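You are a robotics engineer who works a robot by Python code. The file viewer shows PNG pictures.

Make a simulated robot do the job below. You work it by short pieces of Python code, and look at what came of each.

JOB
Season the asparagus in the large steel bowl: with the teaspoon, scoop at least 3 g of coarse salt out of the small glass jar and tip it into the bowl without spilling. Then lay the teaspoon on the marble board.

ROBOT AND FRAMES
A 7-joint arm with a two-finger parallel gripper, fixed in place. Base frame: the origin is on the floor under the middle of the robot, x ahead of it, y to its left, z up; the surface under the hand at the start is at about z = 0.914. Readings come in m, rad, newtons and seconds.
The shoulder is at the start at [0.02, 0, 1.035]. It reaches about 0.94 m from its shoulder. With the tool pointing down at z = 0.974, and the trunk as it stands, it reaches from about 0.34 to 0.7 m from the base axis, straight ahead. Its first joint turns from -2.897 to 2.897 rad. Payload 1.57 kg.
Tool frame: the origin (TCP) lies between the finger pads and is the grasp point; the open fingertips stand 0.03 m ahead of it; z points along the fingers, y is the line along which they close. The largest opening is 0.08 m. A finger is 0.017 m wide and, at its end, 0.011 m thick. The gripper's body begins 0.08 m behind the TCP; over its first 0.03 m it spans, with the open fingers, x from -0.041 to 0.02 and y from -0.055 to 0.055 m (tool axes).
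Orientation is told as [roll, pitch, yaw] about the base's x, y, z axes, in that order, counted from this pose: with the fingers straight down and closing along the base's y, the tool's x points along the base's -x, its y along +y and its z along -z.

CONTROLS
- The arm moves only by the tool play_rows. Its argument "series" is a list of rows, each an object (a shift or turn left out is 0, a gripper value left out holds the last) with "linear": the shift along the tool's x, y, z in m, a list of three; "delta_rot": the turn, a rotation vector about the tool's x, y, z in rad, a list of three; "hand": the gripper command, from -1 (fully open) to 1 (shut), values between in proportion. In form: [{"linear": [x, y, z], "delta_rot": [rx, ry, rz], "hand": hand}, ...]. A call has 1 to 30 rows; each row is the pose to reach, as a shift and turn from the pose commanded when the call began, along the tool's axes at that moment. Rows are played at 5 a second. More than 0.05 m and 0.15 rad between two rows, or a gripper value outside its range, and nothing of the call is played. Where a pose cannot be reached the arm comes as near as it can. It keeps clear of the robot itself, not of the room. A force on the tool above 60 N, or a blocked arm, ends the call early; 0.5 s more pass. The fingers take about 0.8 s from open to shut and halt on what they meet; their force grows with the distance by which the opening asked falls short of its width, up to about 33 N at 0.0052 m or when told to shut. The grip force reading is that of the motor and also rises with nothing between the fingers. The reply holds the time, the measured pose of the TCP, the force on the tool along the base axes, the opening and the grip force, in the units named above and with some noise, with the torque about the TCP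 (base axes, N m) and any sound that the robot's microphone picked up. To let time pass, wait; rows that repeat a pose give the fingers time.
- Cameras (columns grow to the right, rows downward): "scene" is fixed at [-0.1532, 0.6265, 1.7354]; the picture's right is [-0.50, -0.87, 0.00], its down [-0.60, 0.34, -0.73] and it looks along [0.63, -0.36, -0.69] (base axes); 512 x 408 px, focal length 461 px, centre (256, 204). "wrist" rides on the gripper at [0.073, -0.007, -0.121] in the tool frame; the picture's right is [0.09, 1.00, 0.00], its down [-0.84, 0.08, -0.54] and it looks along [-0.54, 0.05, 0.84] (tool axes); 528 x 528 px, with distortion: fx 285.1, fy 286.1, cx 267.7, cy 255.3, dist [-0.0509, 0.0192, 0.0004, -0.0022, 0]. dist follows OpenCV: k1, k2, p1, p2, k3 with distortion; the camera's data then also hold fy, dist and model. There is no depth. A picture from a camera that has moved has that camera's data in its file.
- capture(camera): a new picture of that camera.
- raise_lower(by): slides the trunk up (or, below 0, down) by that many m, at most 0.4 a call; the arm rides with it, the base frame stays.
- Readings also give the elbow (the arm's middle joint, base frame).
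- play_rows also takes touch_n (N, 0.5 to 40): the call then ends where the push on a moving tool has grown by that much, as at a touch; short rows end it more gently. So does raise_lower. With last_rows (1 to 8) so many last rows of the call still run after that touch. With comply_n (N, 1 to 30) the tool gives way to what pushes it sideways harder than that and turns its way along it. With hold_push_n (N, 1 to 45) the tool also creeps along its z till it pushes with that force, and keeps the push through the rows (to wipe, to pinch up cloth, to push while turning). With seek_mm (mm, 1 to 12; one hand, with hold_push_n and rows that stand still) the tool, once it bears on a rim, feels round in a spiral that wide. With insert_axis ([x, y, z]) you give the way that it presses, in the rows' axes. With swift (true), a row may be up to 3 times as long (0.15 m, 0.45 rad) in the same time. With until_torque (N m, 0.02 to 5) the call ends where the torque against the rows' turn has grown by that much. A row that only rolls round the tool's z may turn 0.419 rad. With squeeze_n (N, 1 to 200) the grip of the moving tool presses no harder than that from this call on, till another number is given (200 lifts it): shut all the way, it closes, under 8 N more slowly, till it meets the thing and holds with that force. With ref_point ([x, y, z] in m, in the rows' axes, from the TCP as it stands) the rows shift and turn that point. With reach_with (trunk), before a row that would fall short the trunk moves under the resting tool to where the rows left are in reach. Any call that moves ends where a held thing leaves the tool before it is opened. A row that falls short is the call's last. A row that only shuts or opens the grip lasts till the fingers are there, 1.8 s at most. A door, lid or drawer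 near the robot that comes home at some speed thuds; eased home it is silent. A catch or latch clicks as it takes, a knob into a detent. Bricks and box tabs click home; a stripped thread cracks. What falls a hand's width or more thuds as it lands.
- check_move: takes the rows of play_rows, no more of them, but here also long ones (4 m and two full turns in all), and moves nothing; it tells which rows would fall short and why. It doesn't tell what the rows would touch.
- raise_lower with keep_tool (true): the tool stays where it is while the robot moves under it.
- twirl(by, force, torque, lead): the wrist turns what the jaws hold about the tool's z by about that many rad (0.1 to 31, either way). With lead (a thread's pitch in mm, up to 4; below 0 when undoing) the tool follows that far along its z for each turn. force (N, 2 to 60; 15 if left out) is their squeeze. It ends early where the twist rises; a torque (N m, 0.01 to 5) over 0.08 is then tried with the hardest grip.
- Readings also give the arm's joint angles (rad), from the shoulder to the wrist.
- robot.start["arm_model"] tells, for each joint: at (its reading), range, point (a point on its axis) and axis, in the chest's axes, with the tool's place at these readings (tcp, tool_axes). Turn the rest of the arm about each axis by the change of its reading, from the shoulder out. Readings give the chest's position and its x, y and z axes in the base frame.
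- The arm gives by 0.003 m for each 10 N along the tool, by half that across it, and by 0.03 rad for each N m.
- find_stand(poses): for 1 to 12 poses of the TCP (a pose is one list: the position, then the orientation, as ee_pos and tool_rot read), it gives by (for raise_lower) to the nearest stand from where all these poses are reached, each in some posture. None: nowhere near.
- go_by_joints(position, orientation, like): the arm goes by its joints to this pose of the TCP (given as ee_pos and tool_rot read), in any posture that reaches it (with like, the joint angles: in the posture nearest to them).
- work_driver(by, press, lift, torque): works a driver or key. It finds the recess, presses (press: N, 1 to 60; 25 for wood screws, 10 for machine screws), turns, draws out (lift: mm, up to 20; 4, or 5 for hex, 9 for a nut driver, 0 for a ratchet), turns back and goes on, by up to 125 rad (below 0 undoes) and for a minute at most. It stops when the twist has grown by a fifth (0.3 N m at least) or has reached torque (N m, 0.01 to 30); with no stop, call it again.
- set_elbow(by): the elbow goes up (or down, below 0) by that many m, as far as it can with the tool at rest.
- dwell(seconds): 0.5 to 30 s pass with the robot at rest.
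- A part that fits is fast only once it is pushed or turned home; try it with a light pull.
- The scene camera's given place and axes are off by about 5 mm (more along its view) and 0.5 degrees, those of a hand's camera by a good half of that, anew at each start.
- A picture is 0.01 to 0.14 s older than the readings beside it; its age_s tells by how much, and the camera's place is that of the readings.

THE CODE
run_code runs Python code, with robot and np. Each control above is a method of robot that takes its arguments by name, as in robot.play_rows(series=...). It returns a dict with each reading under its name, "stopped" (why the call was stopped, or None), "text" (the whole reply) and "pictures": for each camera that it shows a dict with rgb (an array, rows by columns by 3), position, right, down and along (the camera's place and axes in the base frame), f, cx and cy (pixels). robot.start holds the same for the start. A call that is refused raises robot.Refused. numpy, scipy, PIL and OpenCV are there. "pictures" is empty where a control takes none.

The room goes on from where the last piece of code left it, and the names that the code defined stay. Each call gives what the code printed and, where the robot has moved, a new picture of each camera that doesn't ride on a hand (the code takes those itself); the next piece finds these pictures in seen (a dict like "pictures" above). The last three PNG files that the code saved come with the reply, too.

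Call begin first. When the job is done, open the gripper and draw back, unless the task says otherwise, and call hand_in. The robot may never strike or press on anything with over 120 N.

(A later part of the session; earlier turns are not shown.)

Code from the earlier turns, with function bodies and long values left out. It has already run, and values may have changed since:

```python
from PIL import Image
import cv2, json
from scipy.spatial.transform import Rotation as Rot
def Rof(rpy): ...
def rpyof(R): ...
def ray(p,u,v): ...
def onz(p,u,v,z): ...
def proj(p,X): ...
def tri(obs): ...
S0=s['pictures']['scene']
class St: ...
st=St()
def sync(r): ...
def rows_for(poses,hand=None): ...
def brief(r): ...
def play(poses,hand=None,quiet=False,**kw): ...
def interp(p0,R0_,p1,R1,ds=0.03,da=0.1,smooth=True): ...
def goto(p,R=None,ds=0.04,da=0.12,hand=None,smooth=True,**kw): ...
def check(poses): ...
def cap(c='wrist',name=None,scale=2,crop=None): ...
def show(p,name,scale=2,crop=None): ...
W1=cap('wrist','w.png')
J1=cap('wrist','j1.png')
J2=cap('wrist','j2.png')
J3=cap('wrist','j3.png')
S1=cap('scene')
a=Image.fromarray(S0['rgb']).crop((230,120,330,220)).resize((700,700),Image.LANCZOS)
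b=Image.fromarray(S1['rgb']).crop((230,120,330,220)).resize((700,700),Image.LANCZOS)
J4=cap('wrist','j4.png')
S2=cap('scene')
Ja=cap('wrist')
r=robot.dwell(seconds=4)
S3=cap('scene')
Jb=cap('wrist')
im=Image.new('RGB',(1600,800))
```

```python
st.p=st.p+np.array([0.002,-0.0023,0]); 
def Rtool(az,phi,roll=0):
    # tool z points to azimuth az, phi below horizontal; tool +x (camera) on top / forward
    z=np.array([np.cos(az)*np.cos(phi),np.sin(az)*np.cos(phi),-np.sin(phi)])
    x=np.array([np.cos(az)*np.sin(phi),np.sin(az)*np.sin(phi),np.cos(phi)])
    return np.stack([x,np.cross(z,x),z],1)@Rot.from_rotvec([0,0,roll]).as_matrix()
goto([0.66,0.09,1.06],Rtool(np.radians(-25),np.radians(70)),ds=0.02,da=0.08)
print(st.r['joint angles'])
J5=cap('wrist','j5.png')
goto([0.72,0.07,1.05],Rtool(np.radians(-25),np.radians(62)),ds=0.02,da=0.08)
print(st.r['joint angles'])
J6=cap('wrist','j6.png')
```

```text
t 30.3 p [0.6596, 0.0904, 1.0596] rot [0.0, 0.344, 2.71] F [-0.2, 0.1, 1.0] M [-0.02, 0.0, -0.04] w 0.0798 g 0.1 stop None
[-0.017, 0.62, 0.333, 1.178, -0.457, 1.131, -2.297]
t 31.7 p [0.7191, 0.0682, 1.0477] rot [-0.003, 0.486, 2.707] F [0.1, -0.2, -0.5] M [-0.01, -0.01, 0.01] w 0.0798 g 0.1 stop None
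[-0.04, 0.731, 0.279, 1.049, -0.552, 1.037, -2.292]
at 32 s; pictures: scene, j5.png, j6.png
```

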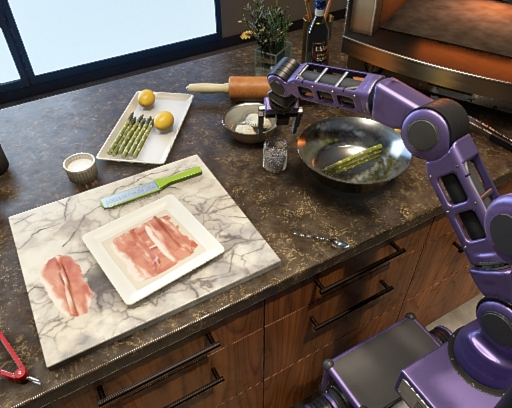

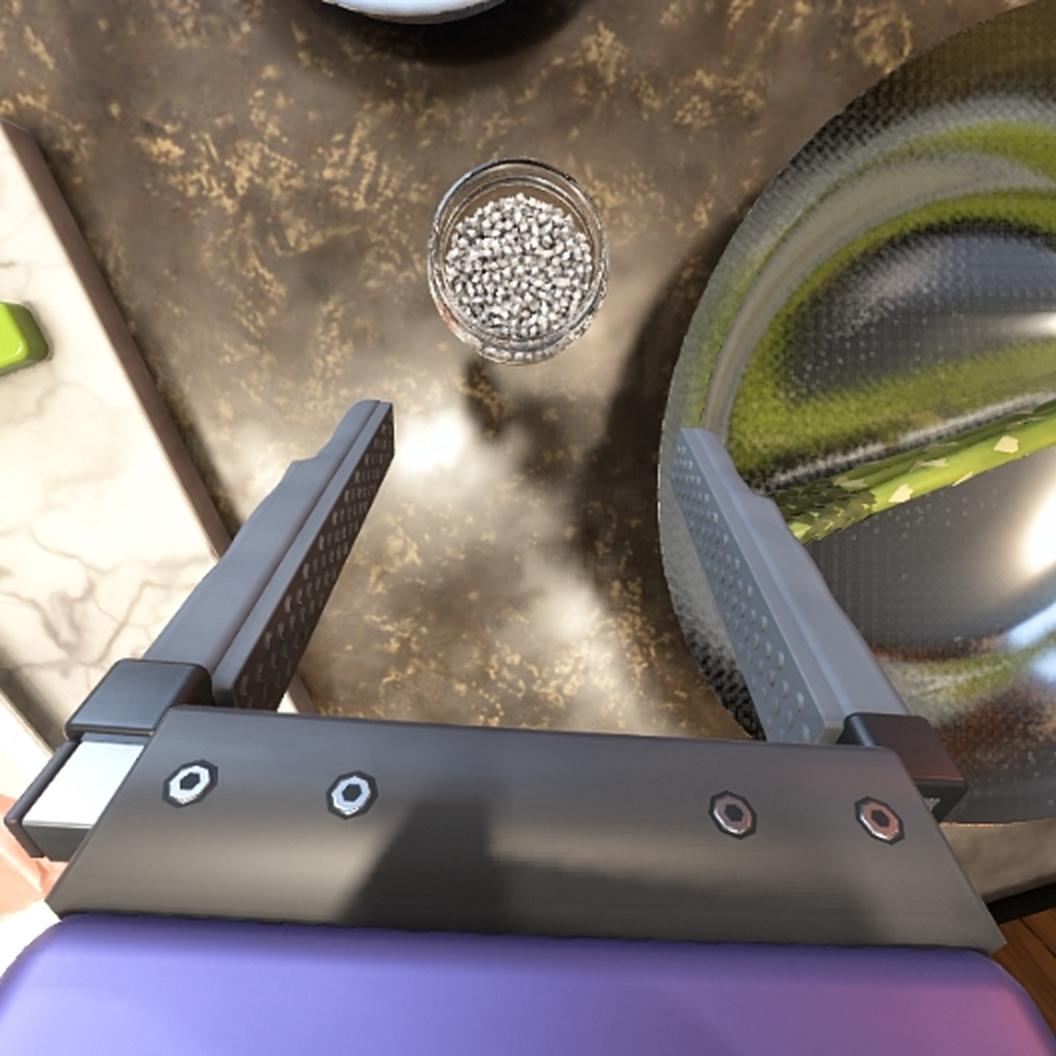

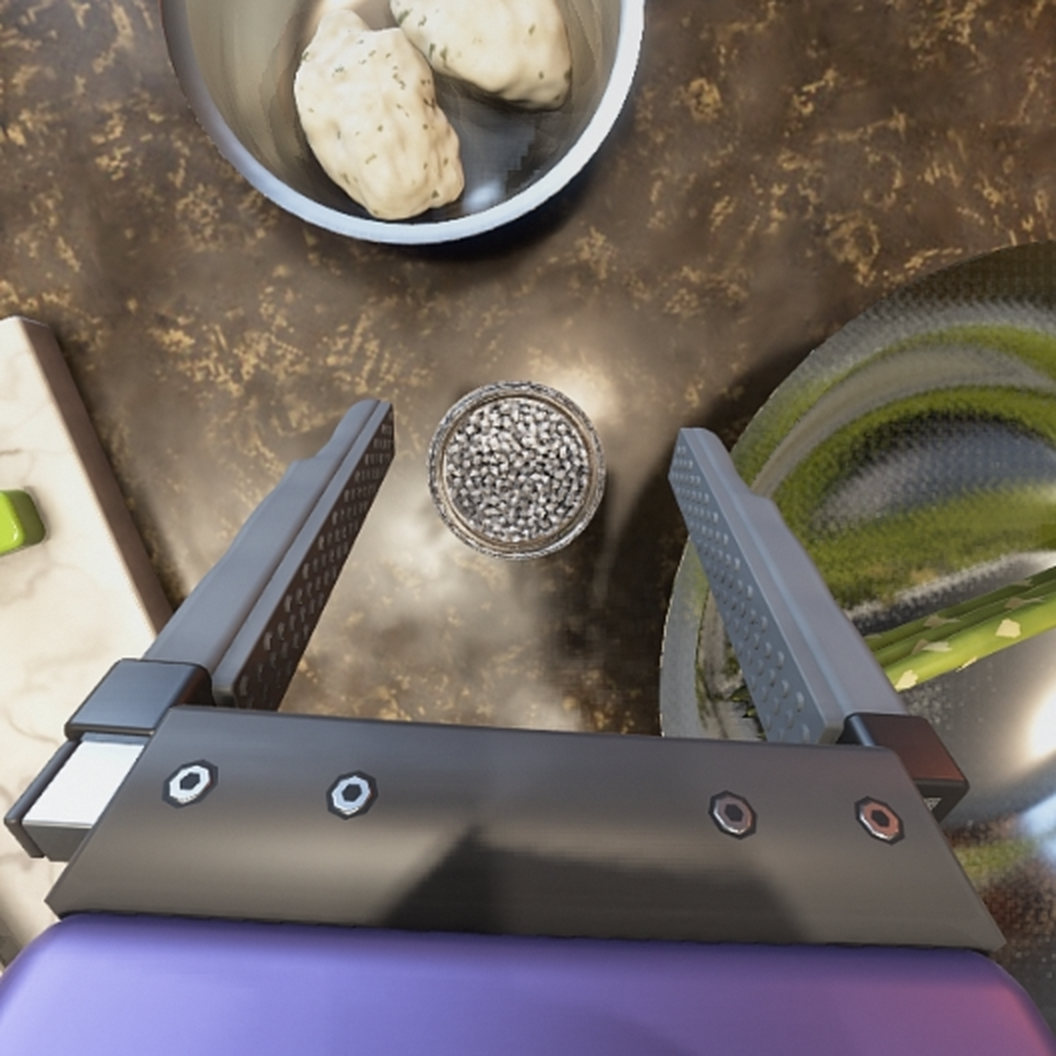

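```python
goto([0.60,0.12,1.12],Rof([0,0,2.4]),ds=0.03,da=0.1)
goto([0.48,0.15,1.10],Rof([0,0,0.62]),ds=0.03,da=0.13)
goto([0.42,0.125,1.02],ds=0.03,da=0.13)
W2=cap('wrist','w2.png'); print(st.r['joint angles'])
Rs=Rof([0,-0.7,np.radians(-55)])
check([(np.array([0.42,0.15,1.08]),Rof([0,0,np.radians(-55)])),(np.array([0.395,0.165,0.99]),Rs)])
```

```text
t 33.9 p [0.5985, 0.1189, 1.1199] rot [0.005, 0.003, 2.404] F [-0.2, -0.1, -0.8] M [0.01, -0.01, 0.02] w 0.0798 g 0.1 stop None
t 38.4 p [0.4789, 0.1497, 1.1014] rot [-0.001, -0.001, 0.624] F [-0.8, -0.1, 0.9] M [0.03, 0.01, -0.02] w 0.0798 g 0.1 stop None
t 40.0 p [0.4193, 0.1254, 1.0219] rot [-0.001, -0.001, 0.626] F [0.7, 0.6, 0.5] M [0.01, 0.0, 0.0] w 0.0798 g 0.1 stop None
[-0.202, 0.161, 0.112, 1.909, -0.019, 1.07, -0.304]
every row is in reach
at 40 s; pictures: scene, w2.png
```

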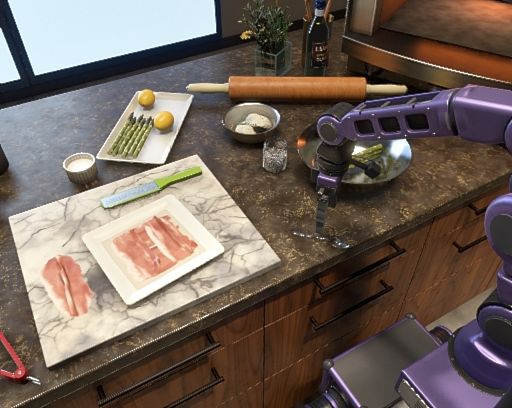

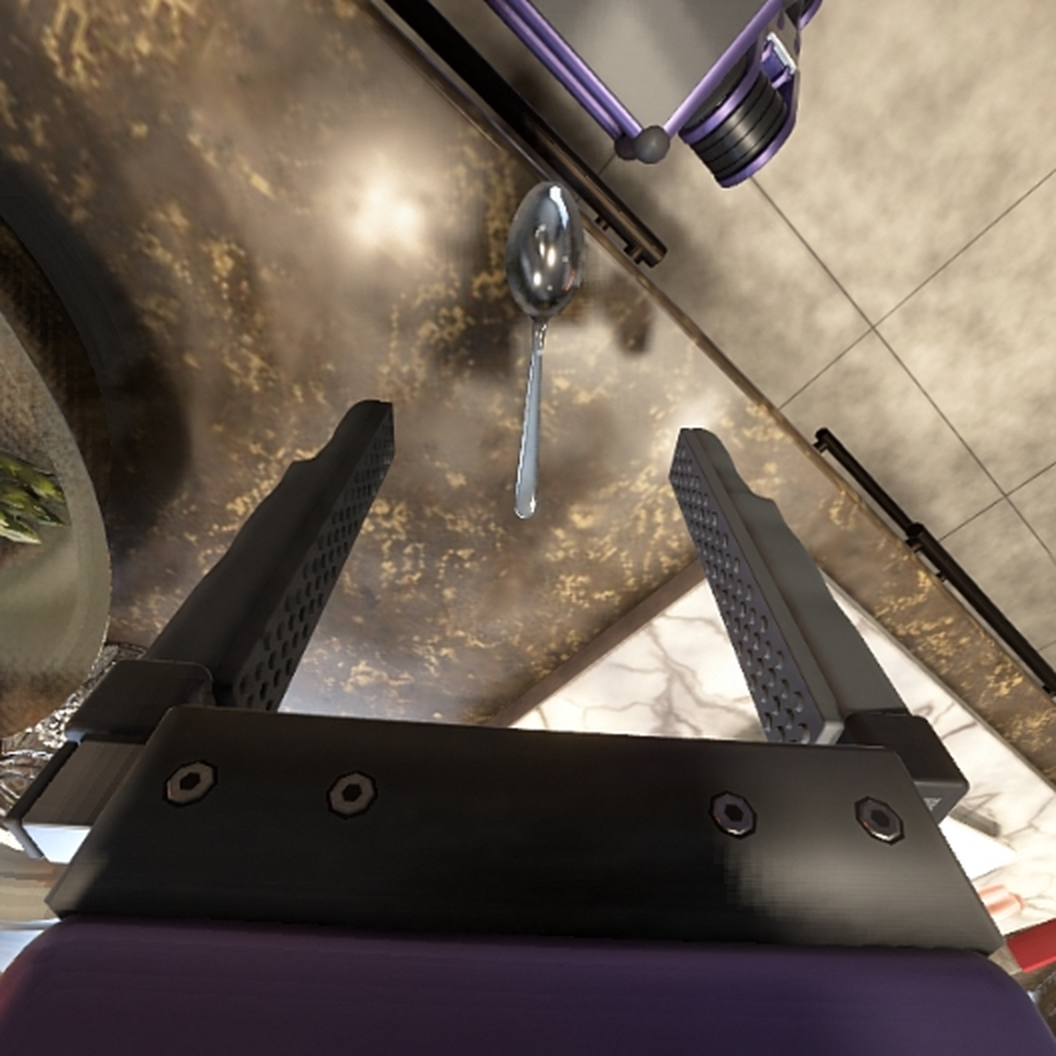

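```python
goto([0.42,0.15,1.06],Rof([0,0,np.radians(-55)]),ds=0.03,da=0.13)
W3=cap('wrist')
goto([0.405,0.15,1.03],Rs,ds=0.02,da=0.08); print(st.r['joint angles'])
W4=cap('wrist')
goto([0.405,0.15,0.975],Rs,ds=0.015,da=0.08); print(st.r['joint angles'])
W5=cap('wrist','w5.png')
```

```text
t 44.2 p [0.4199, 0.1499, 1.0612] rot [-0.001, -0.001, -0.962] F [-0.2, 1.2, 0.5] M [-0.02, -0.01, 0.0] w 0.0798 g 0.0 stop None
t 47.3 p [0.4051, 0.1497, 1.0316] rot [-0.007, -0.691, -0.956] F [-0.7, -0.9, -0.6] M [0.0, -0.02, -0.05] w 0.0798 g 0.0 stop None
[-0.658, 0.182, 0.073, 2.014, -0.77, 1.18, 2.08]
t 48.9 p [0.4038, 0.1504, 0.9771] rot [-0.007, -0.691, -0.956] F [-0.5, 0.1, -0.9] M [-0.02, 0.0, 0.02] w 0.0798 g 0.1 stop None
[-0.668, 0.265, 0.066, 2.08, -0.824, 1.079, 2.203]
at 49 s; pictures: scene, w5.png
```

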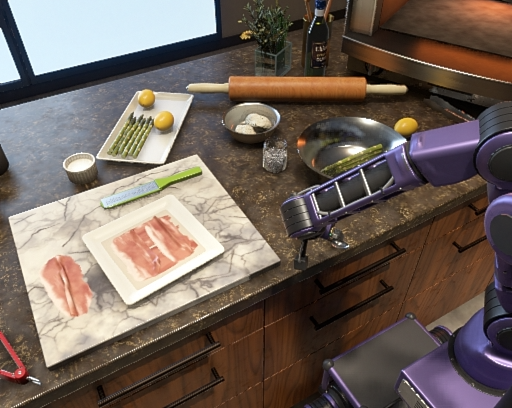

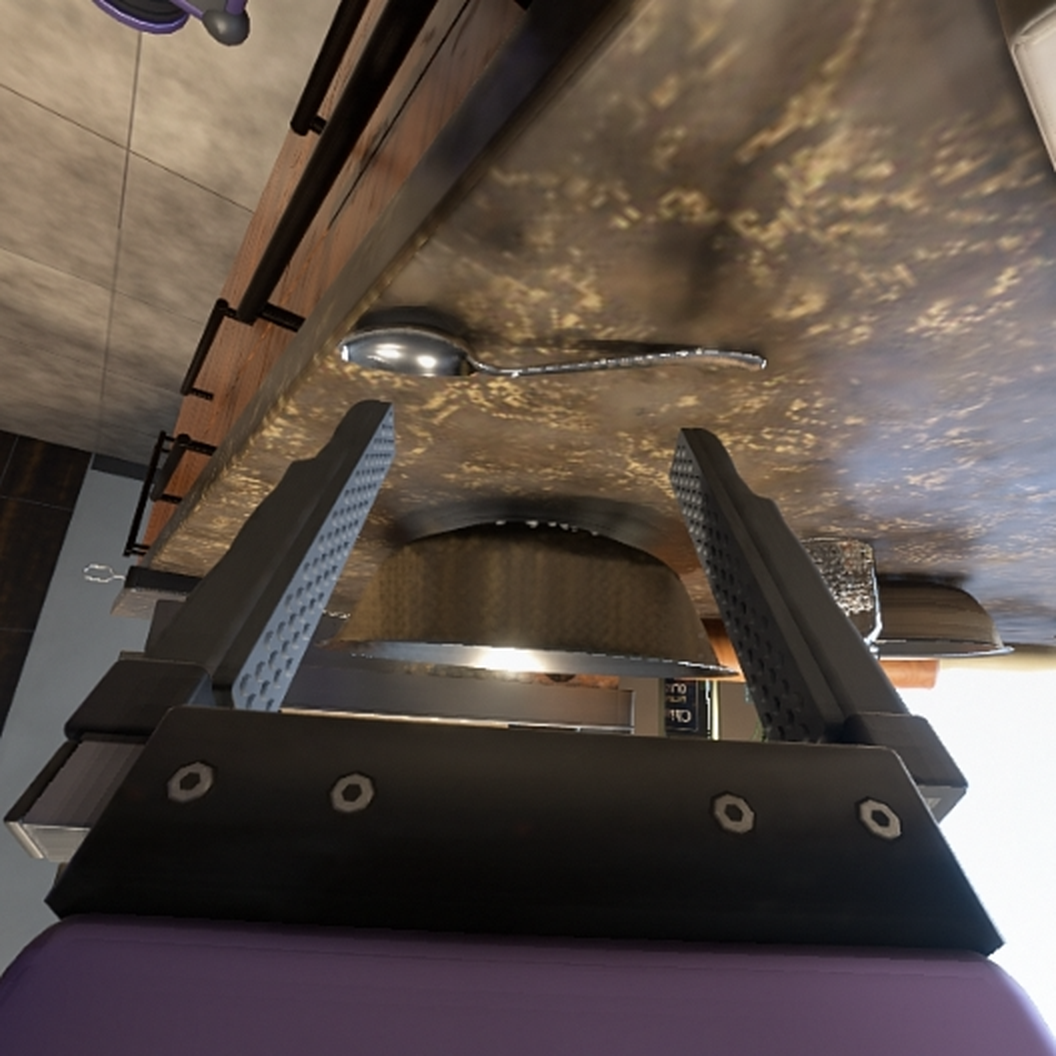

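```python
from scipy.optimize import least_squares
def corr(p,c):
    q=dict(p); M=np.stack([p['right'],p['down'],p['along']],1)
    U,_,Vt=np.linalg.svd(M); M=U@Vt
    q['position']=np.array(p['position'])+M@c[3:6]
    M2=M@Rot.from_rotvec(c[:3]).as_matrix()
    q['right'],q['down'],q['along']=M2.T
    return q
gm=np.ones((528,528),np.uint8)
cv2.fillPoly(gm,[np.array([(0,400),(45,322),(140,222),(175,192),(203,196),(200,235),(150,352),(375,362),(328,240),(335,205),(362,208),(395,245),(440,350),(490,385),(528,470),(528,528),(0,528)])],0)
XR=(0.36,0.85);YR=(-0.3,0.24);res=0.0007
gx,gy=np.meshgrid(np.arange(*XR,res),np.arange(*YR,res))
def ortho(p,z=.914):
    X=np.stack([gx.ravel(),gy.ravel(),np.full(gx.size,z)],1)
    c=(X-p['position']); dep=c@p['along']
    xx=(c@p['right'])/dep; yy=(c@p['down'])/dep
    k1,k2,p1,p2,_=p['dist']; r2=xx*xx+yy*yy; f=1+k1*r2+k2*r2*r2
    u=(xx*f+2*p1*xx*yy+p2*(r2+2*xx*xx))*p['f']+p['cx']; v=(yy*f+p1*(r2+2*yy*yy)+2*p2*xx*yy)*p['fy']+p['cy']
    ok=(dep>0.03)&(r2<2)&(np.linalg.norm(c,axis=1)<0.42)
    u=np.where(ok,u,-9).reshape(gx.shape).astype('f4');v=np.where(ok,v,-9).reshape(gx.shape).astype('f4')
    g=cv2.remap(p['rgb'],u,v,cv2.INTER_CUBIC).astype('f4'); m=cv2.remap(gm,u,v,cv2.INTER_NEAREST)
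    g=np.log(g[...,0]+10)
    g=cv2.GaussianBlur(g,(0,0),1)-cv2.GaussianBlur(g,(0,0),6)
    return g,m
views=[W1,J1,J2,J3,J4,J5,J6,W2,W3,W4,W5]
O=[ortho(p) for p in views]
matches=[];h=22;sr=14
for i in range(len(views)):
  for j in range(i+1,len(views)):
    for r_ in range(h+sr,gx.shape[0]-h-sr,30):
      for c_ in range(h+sr,gx.shape[1]-h-sr,30):
        x,y=gx[r_,c_],gy[r_,c_]
        if np.hypot(x-.58,y+.09)<.165 or np.hypot(x-.72,y-.07)<.06 or np.hypot(x-.65,y-.14)<.06 or np.hypot(x-.88,y-.03)<.11: continue
        if O[i][1][r_-h:r_+h+1,c_-h:c_+h+1].min()==0 or O[j][1][r_-h-5:r_+h+6,c_-h-5:c_+h+6].min()==0: continue
        T=O[i][0][r_-h:r_+h+1,c_-h:c_+h+1]; I=O[j][0][r_-h-sr:r_+h+sr+1,c_-h-sr:c_+h+sr+1]
        N=cv2.matchTemplate(I,T,cv2.TM_CCOEFF_NORMED); _,mx,_,(a,b)=cv2.minMaxLoc(N)
        if mx<0.75 or min(a,b)==0 or max(a,b)==2*sr: continue
        da=0.5*(N[b,a-1]-N[b,a+1])/(N[b,a-1]-2*mx+N[b,a+1]); db=0.5*(N[b-1,a]-N[b+1,a])/(N[b-1,a]-2*mx+N[b+1,a])
        matches.append((i,j,*proj(views[i],[x,y,.914])[0],*proj(views[j],[x+(a+da-sr)*res,y+(b+db-sr)*res,.914])[0]))
Mx=np.array(matches);print(len(Mx))
K=np.array([[W1['f'],0,W1['cx']],[0,W1['fy'],W1['cy']],[0,0,1]])
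def nrm(uv): return np.c_[cv2.undistortPoints(np.ascontiguousarray(uv[:,None,:]),K,W1['dist'])[:,0],np.ones(len(uv))]
na,nb=nrm(Mx[:,2:4]),nrm(Mx[:,4:6]);ia,ib=Mx[:,0].astype(int),Mx[:,1].astype(int)
def resid(c):
    Q=[corr(p,c) for p in views]
    P=np.array([q['position'] for q in Q]);M=np.array([np.stack([q['right'],q['down'],q['along']],1) for q in Q])
    def f(n,i):
        d=np.einsum('nij,nj->ni',M[i],n); return (P[i]+d*((c[6]-P[i][:,2])/d[:,2])[:,None])[:,:2]
    return np.r_[(f(na,ia)-f(nb,ib)).ravel()*1000, c[3:6]/0.003, c[:3]/0.006,(c[6]-.914)/0.001]
c0=np.r_[np.zeros(6),.914]
print('before',np.median(abs(resid(c0))))
sol=least_squares(resid,c0,loss='soft_l1',f_scale=0.5,x_scale=0.001);CC=sol.x;print(CC,'after',np.median(abs(resid(CC))))
show(np.rot90(W5['rgb'],2).copy(),'w5.png',6,(130,320,380,390))
show(W2,'w2.png',6,(235,80,310,270))
```

```text
700
before 1.327380370099801
[-0.0007 -0.0088  0.0018  0.0016  0.0013  0.0009  0.9155] after 0.7542786206437002
at 49 s; pictures: w5.png, w2.png
```

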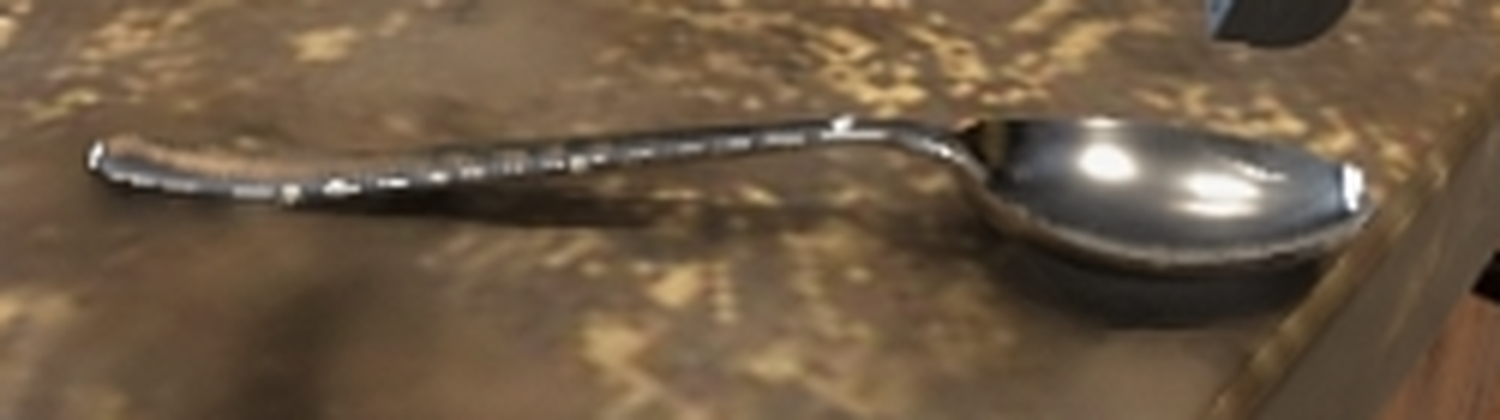

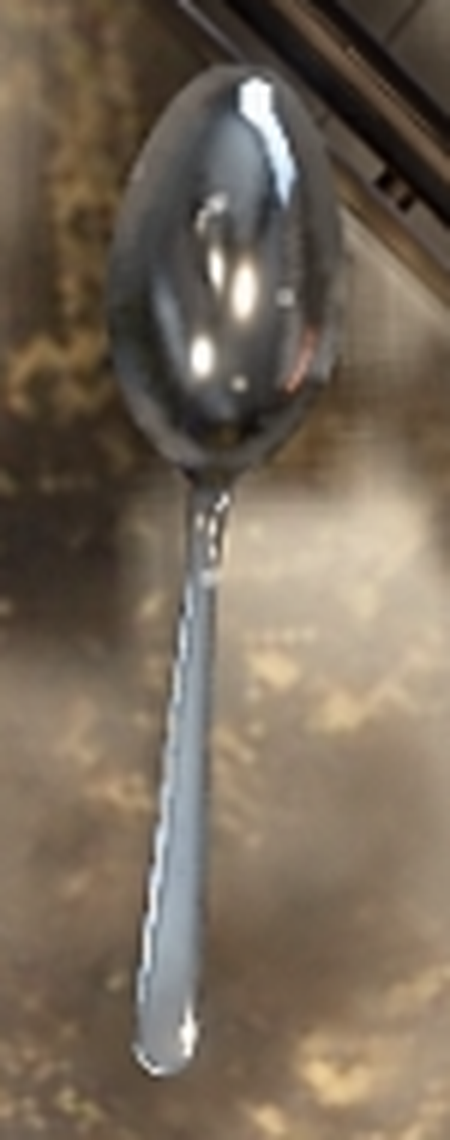

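```python
C=lambda p:corr(p,CC)
def uv5(a,b): return 527-(130+a/6-.5),527-(320+b/6-.5)
def uv2(a,b): return 235+a/6-.5,80+b/6-.5
tip,e1=tri([(C(W2),*uv2(245,65)),(C(W5),*uv5(1372,195)),(C(W1),281,16)])
end,e2=tri([(C(W2),*uv2(162,1076)),(C(W5),*uv5(90,157)),(C(W1),271.5,188.5)])
print(tip,e1,end,e2,np.linalg.norm(tip-end))
ax=(tip-end);ax[2]=0;ax/=np.linalg.norm(ax);nn=np.array([-ax[1],ax[0],0]);print('az',np.degrees(np.arctan2(ax[1],ax[0])))
def onplane(p,u,v,P,n):
    o,d=ray(p,u,v);return o+d*((P-o)@n)/(d@n)
for a,b in [(90,157),(160,163),(230,173),(300,177),(400,170),(500,160),(600,151),(700,141),(800,132),(880,129),(930,140),(970,160),(1170,190),(1372,195)]:
    X=onplane(C(W5),*uv5(a,b),tip,nn);print(a,round((tip-X)@ax,4),round(X[2]-.914,4))
for l,r_,z in [((108,290),(343,300),.923),((185,540),(222,545),.928),((160,780),(210,785),.921),((138,1020),(200,1025),.918)]:
    A=onz(C(W2),*uv2(*l),z);B=onz(C(W2),*uv2(*r_),z);print('w',np.linalg.norm(A-B),'s',(tip-A)@ax,'off',((A+B)/2-tip)@nn)
show(J5,'j5.png',9,(210,75,310,185));show(J6,'j6.png',9,(210,185,310,285))
```

```text
[0.3681 0.088  0.9257] [array([0.5, 0.5]), array([-0. , -0.1]), array([-0.5, -0.5])] [0.4806 0.1708 0.918 ] [array([ 0.9, -0.2]), array([0.7, 0.3]), array([-0.8, -0.3])] 0.1398736134216791
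az -143.63918043631188
90 0.1392 0.0038
160 0.1313 0.0038
230 0.1235 0.0033
300 0.1156 0.0036
400 0.1045 0.0056
500 0.0936 0.0079
600 0.0827 0.01
700 0.072 0.0122
800 0.0615 0.0143
880 0.053 0.0154
930 0.0476 0.0145
970 0.0432 0.0124
1170 0.0215 0.0106
1372 0.0 0.0117
w 0.028159865683441563 s 0.024805205869416574 off 0.00047850603987354556
w 0.004690817228981081 s 0.05257937174706296 off 0.000957847513241288
w 0.007039263666731859 s 0.08843208344004269 off 0.0008127533995764146
w 0.009612378401095474 s 0.12989543766763717 off 0.0003504297270643465
at 49 s; pictures: j5.png, j6.png
```

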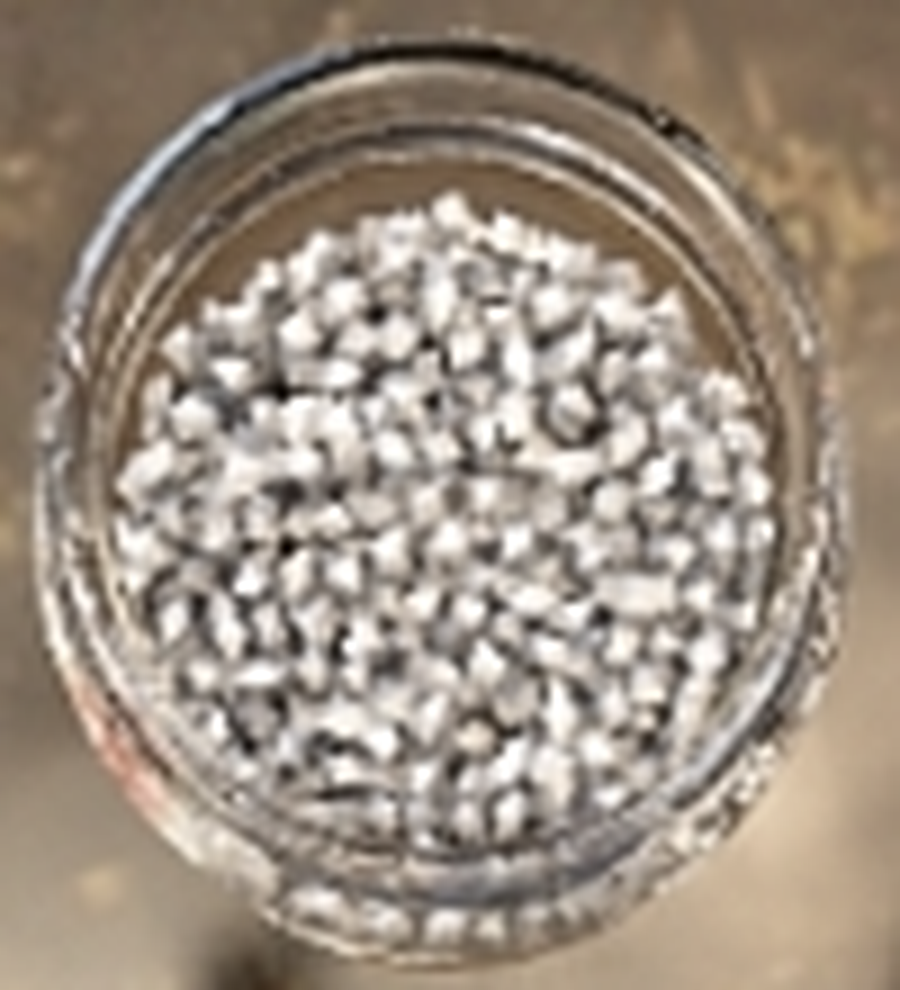

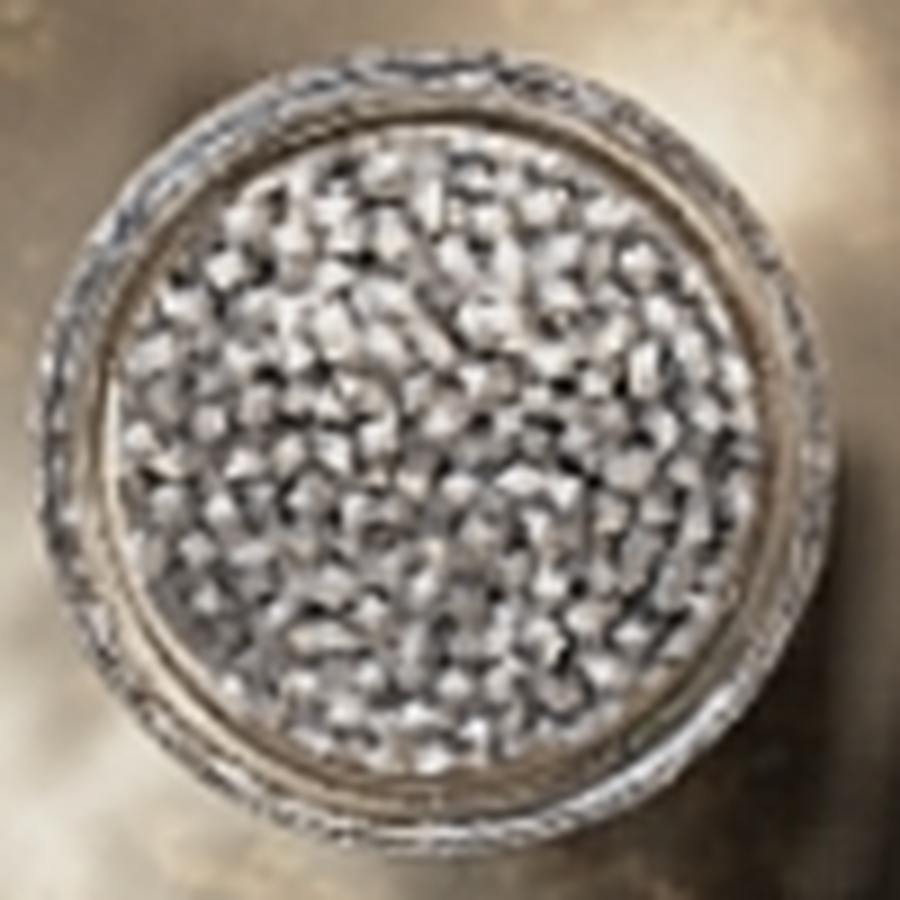

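```python
from PIL import ImageDraw
def circ(c,r,z,n=90):
    t=np.linspace(0,2*np.pi,n);return np.c_[c[0]+r*np.cos(t),c[1]+r*np.sin(t),np.full(n,z)]
def overlay(p,curves,crop,scale):
    im=Image.fromarray(p['rgb']).crop(crop);im=im.resize((int(im.width*scale),int(im.height*scale)),Image.LANCZOS)
    d=ImageDraw.Draw(im)
    for X,col in curves:
        uv=(proj(p,X)+.5-np.array(crop[:2]))*scale
        for u,v in uv: d.ellipse((u-1.2,v-1.2,u+1.2,v+1.2),fill=col)
    return im
def hcat(ims,name):
    im=Image.new('RGB',(sum(i.width for i in ims),max(i.height for i in ims)));x=0
    for i in ims: im.paste(i,(x,0));x+=i.width
    im.save(name)
P5=[(450,30),(250,80),(110,230),(680,110),(800,290)]
P6=[(450,42),(28,450),(835,460),(440,858),(150,160),(730,160),(140,740),(720,745)]
P1=[(400,857),(155,600),(690,600),(415,360),(240,808),(600,778),(230,440),(610,435)]
P2=[(455,872),(230,785),(680,765)]
def rr(x):
    o=[]
    for a,b in P5: o.append(np.linalg.norm(onz(C(J5),210+a/9-.5,75+b/9-.5,x[2])[:2]-x[:2])-x[3])
    for a,b in P6: o.append(np.linalg.norm(onz(C(J6),210+a/9-.5,185+b/9-.5,x[2])[:2]-x[:2])-x[3])
    for a,b in P1: o.append(np.linalg.norm(onz(C(J1),204+a/7-.5,160+b/7-.5,x[2])[:2]-x[4:6])-x[3])
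    for a,b in P2: o.append(np.linalg.norm(onz(C(J2),204+a/7-.5,80+b/7-.5,x[2])[:2]-x[4:6])-x[3])
    return np.array(o)*1000
so=least_squares(rr,[.723,.072,.985,.028,.647,.14],x_scale=.001);print(so.x,so.fun.round(1))
JC=so.x[:2];JZ=so.x[2]
# side profile from J3 (the jar was at an in-between place)
n3=onz(C(J3),170+400/8,190+118/8,.9145);d3=n3-C(J3)['position'];d3[2]=0;d3/=np.linalg.norm(d3)
for nm,a,b,off in [('salt near',400,425,.003),('salt far',420,575,.057),('shoulder L',110,575,.03),('shoulder R',650,635,.03),('neck base',380,680,.004),('rim near',380,790,.003),('rim far',380,860,.055),('rim R',610,805,.03),('rim L',120,770,.03),('neck R',600,715,.03),('neck L',145,680,.03),('base R',690,250,.03)]:
    X=onplane(C(J3),170+a/8,190+b/8,n3+d3*off,d3);print(nm,round(X[2]-.914,4),round((X-n3)@[-d3[1],d3[0],0],4))
cv=lambda c:[(circ(c,so.x[3],JZ),'red'),(circ(c,.0245,JZ),'yellow'),(circ(c,.028,.955),'lime'),(circ(c,.031,.915),'cyan')]
hcat([overlay(C(J5),cv(JC),(205,75,315,190),6),overlay(C(J6),cv(JC),(205,180,315,290),6),overlay(C(J1),cv(so.x[4:6]),(215,170,315,290),5.5)],'j.png')
```

```text
[0.7245 0.0706 0.987  0.0325 0.65   0.1399] [ 0.6 -0.4 -2.2  1.3  0.  -0.6 -0.  -1.7 -0.7 -0.3 -0.5  0.3 -0.9  1.7
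 -1.6  0.3  2.2  2.1 -1.  -0.2  1.4  0.3  0.4 -0.6]
salt near 0.0376 0.0041
salt far 0.0432 0.01
shoulder L 0.0535 -0.0288
shoulder R 0.0537 0.0393
neck base 0.0676 0.0051
rim near 0.0803 0.0064
rim far 0.0831 0.0087
rim R 0.0761 0.0359
rim L 0.0774 -0.0244
neck R 0.0648 0.0337
neck L 0.0661 -0.0229
base R 0.0004 0.0405
at 49 s; pictures: j.png
```

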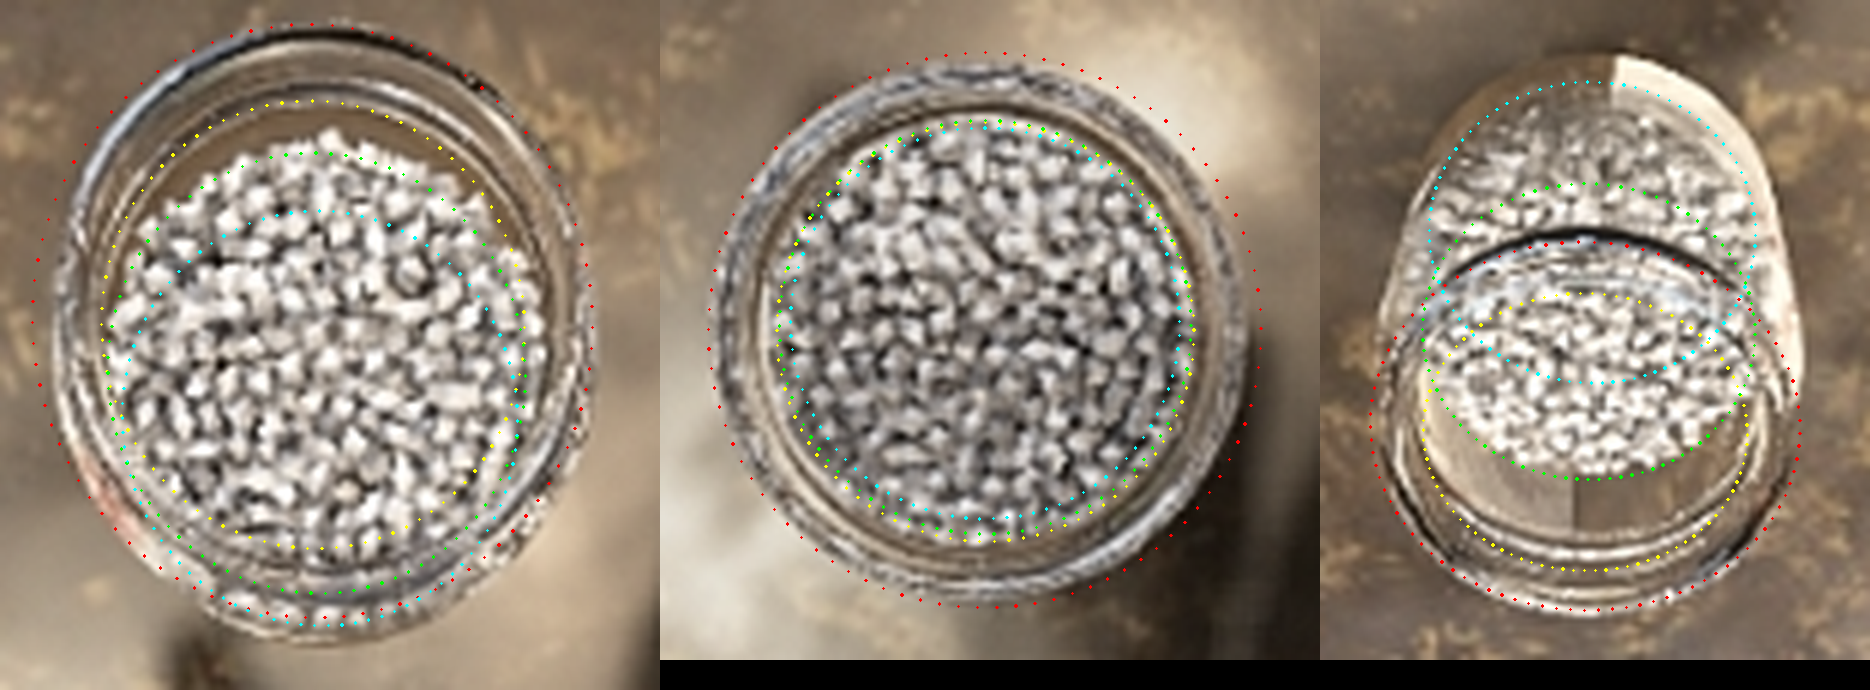

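```python
goto([0.42,0.16,1.06],Rs,ds=0.02,da=0.08)
Rj=Rof([0,-0.65,np.radians(-30)])
goto([0.62,0.14,1.06],Rj,ds=0.025,da=0.08); print(st.r['joint angles'])
robot.dwell(seconds=0.5);J7=cap('wrist','j7.png')
goto([0.635,0.135,0.99],Rj,ds=0.012,da=0.08); print(st.r['joint angles'])
robot.dwell(seconds=0.5);J8=cap('wrist','j8.png')
```

```text
t 50.7 p [0.4198, 0.1597, 1.062] rot [-0.003, -0.697, -0.958] F [0.4, 0.3, -0.2] M [-0.01, 0.0, -0.01] w 0.0798 g 0.0 stop None
t 53.7 p [0.6205, 0.1404, 1.0612] rot [-0.003, -0.645, -0.523] F [1.2, 0.5, -0.3] M [0.0, -0.03, -0.04] w 0.0798 g 0.0 stop None
[-0.37, 0.452, 0.052, 1.511, -0.709, 0.895, 1.312]
t 56.2 p [0.6343, 0.1348, 0.9906] rot [-0.006, -0.648, -0.523] F [-0.3, -0.4, -1.0] M [-0.01, -0.01, -0.03] w 0.0798 g 0.2 stop None
[-0.386, 0.552, 0.003, 1.564, -0.773, 0.761, 1.419]
at 57 s; pictures: scene, j7.png, j8.png
```

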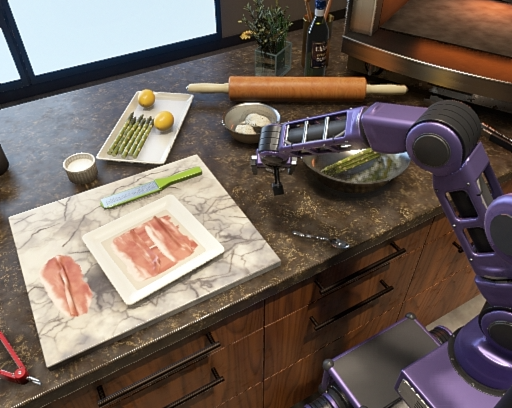

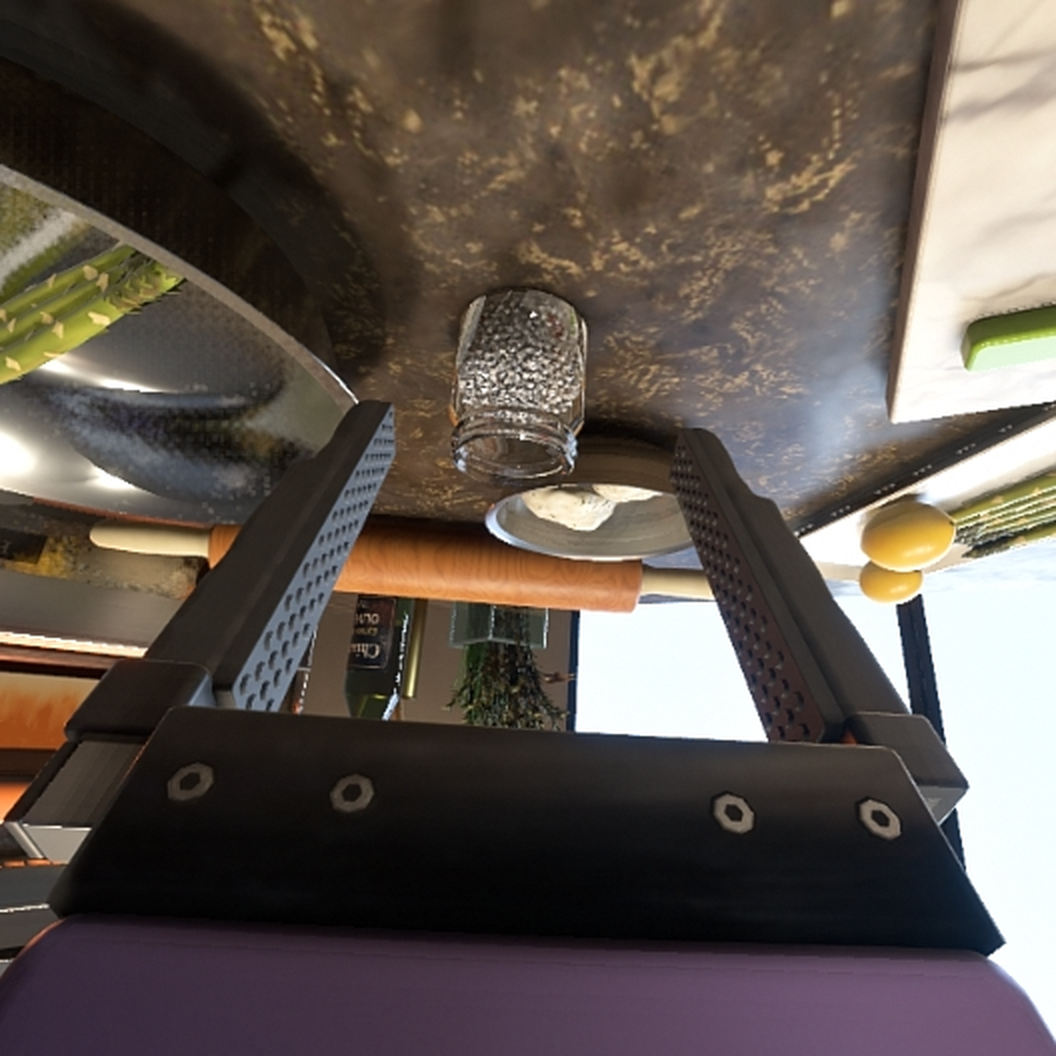

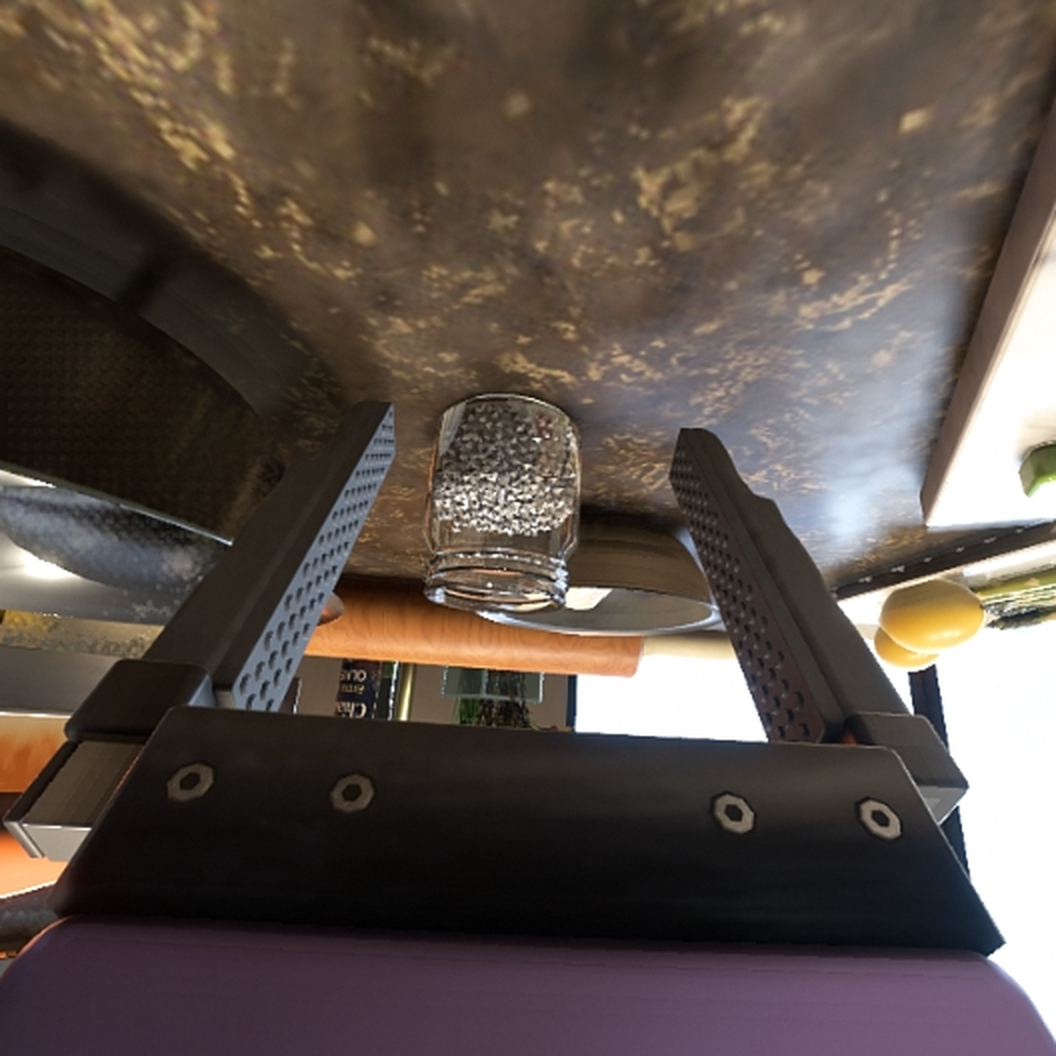

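```python
goto([0.60,0.14,1.08],ds=0.025)
JC=np.array([0.7245,0.0712]);JZ=0.995
cv=lambda c:[(circ(c,.0295,JZ),'red'),(circ(c,.030,.955),'lime'),(circ(c,.0345,.915),'cyan'),(circ(c,.0345,.970),'blue')]
hcat([overlay(C(J7),cv(JC),(215,135,305,250),8),overlay(C(J8),cv(JC),(205,190,300,315),8)],'j.png')
hcat([overlay(C(J5),cv(JC),(205,75,315,190),6),overlay(C(J6),cv(JC),(205,180,315,290),6),overlay(C(J4),cv(JC),(160,0,300,100),5)],'j2.png')
```

```text
t 58.2 p [0.6, 0.139, 1.0808] rot [-0.006, -0.648, -0.523] F [0.2, -0.5, 0.3] M [-0.01, 0.0, 0.01] w 0.0798 g 0.1 stop None
at 58 s; pictures: scene, j.png
```

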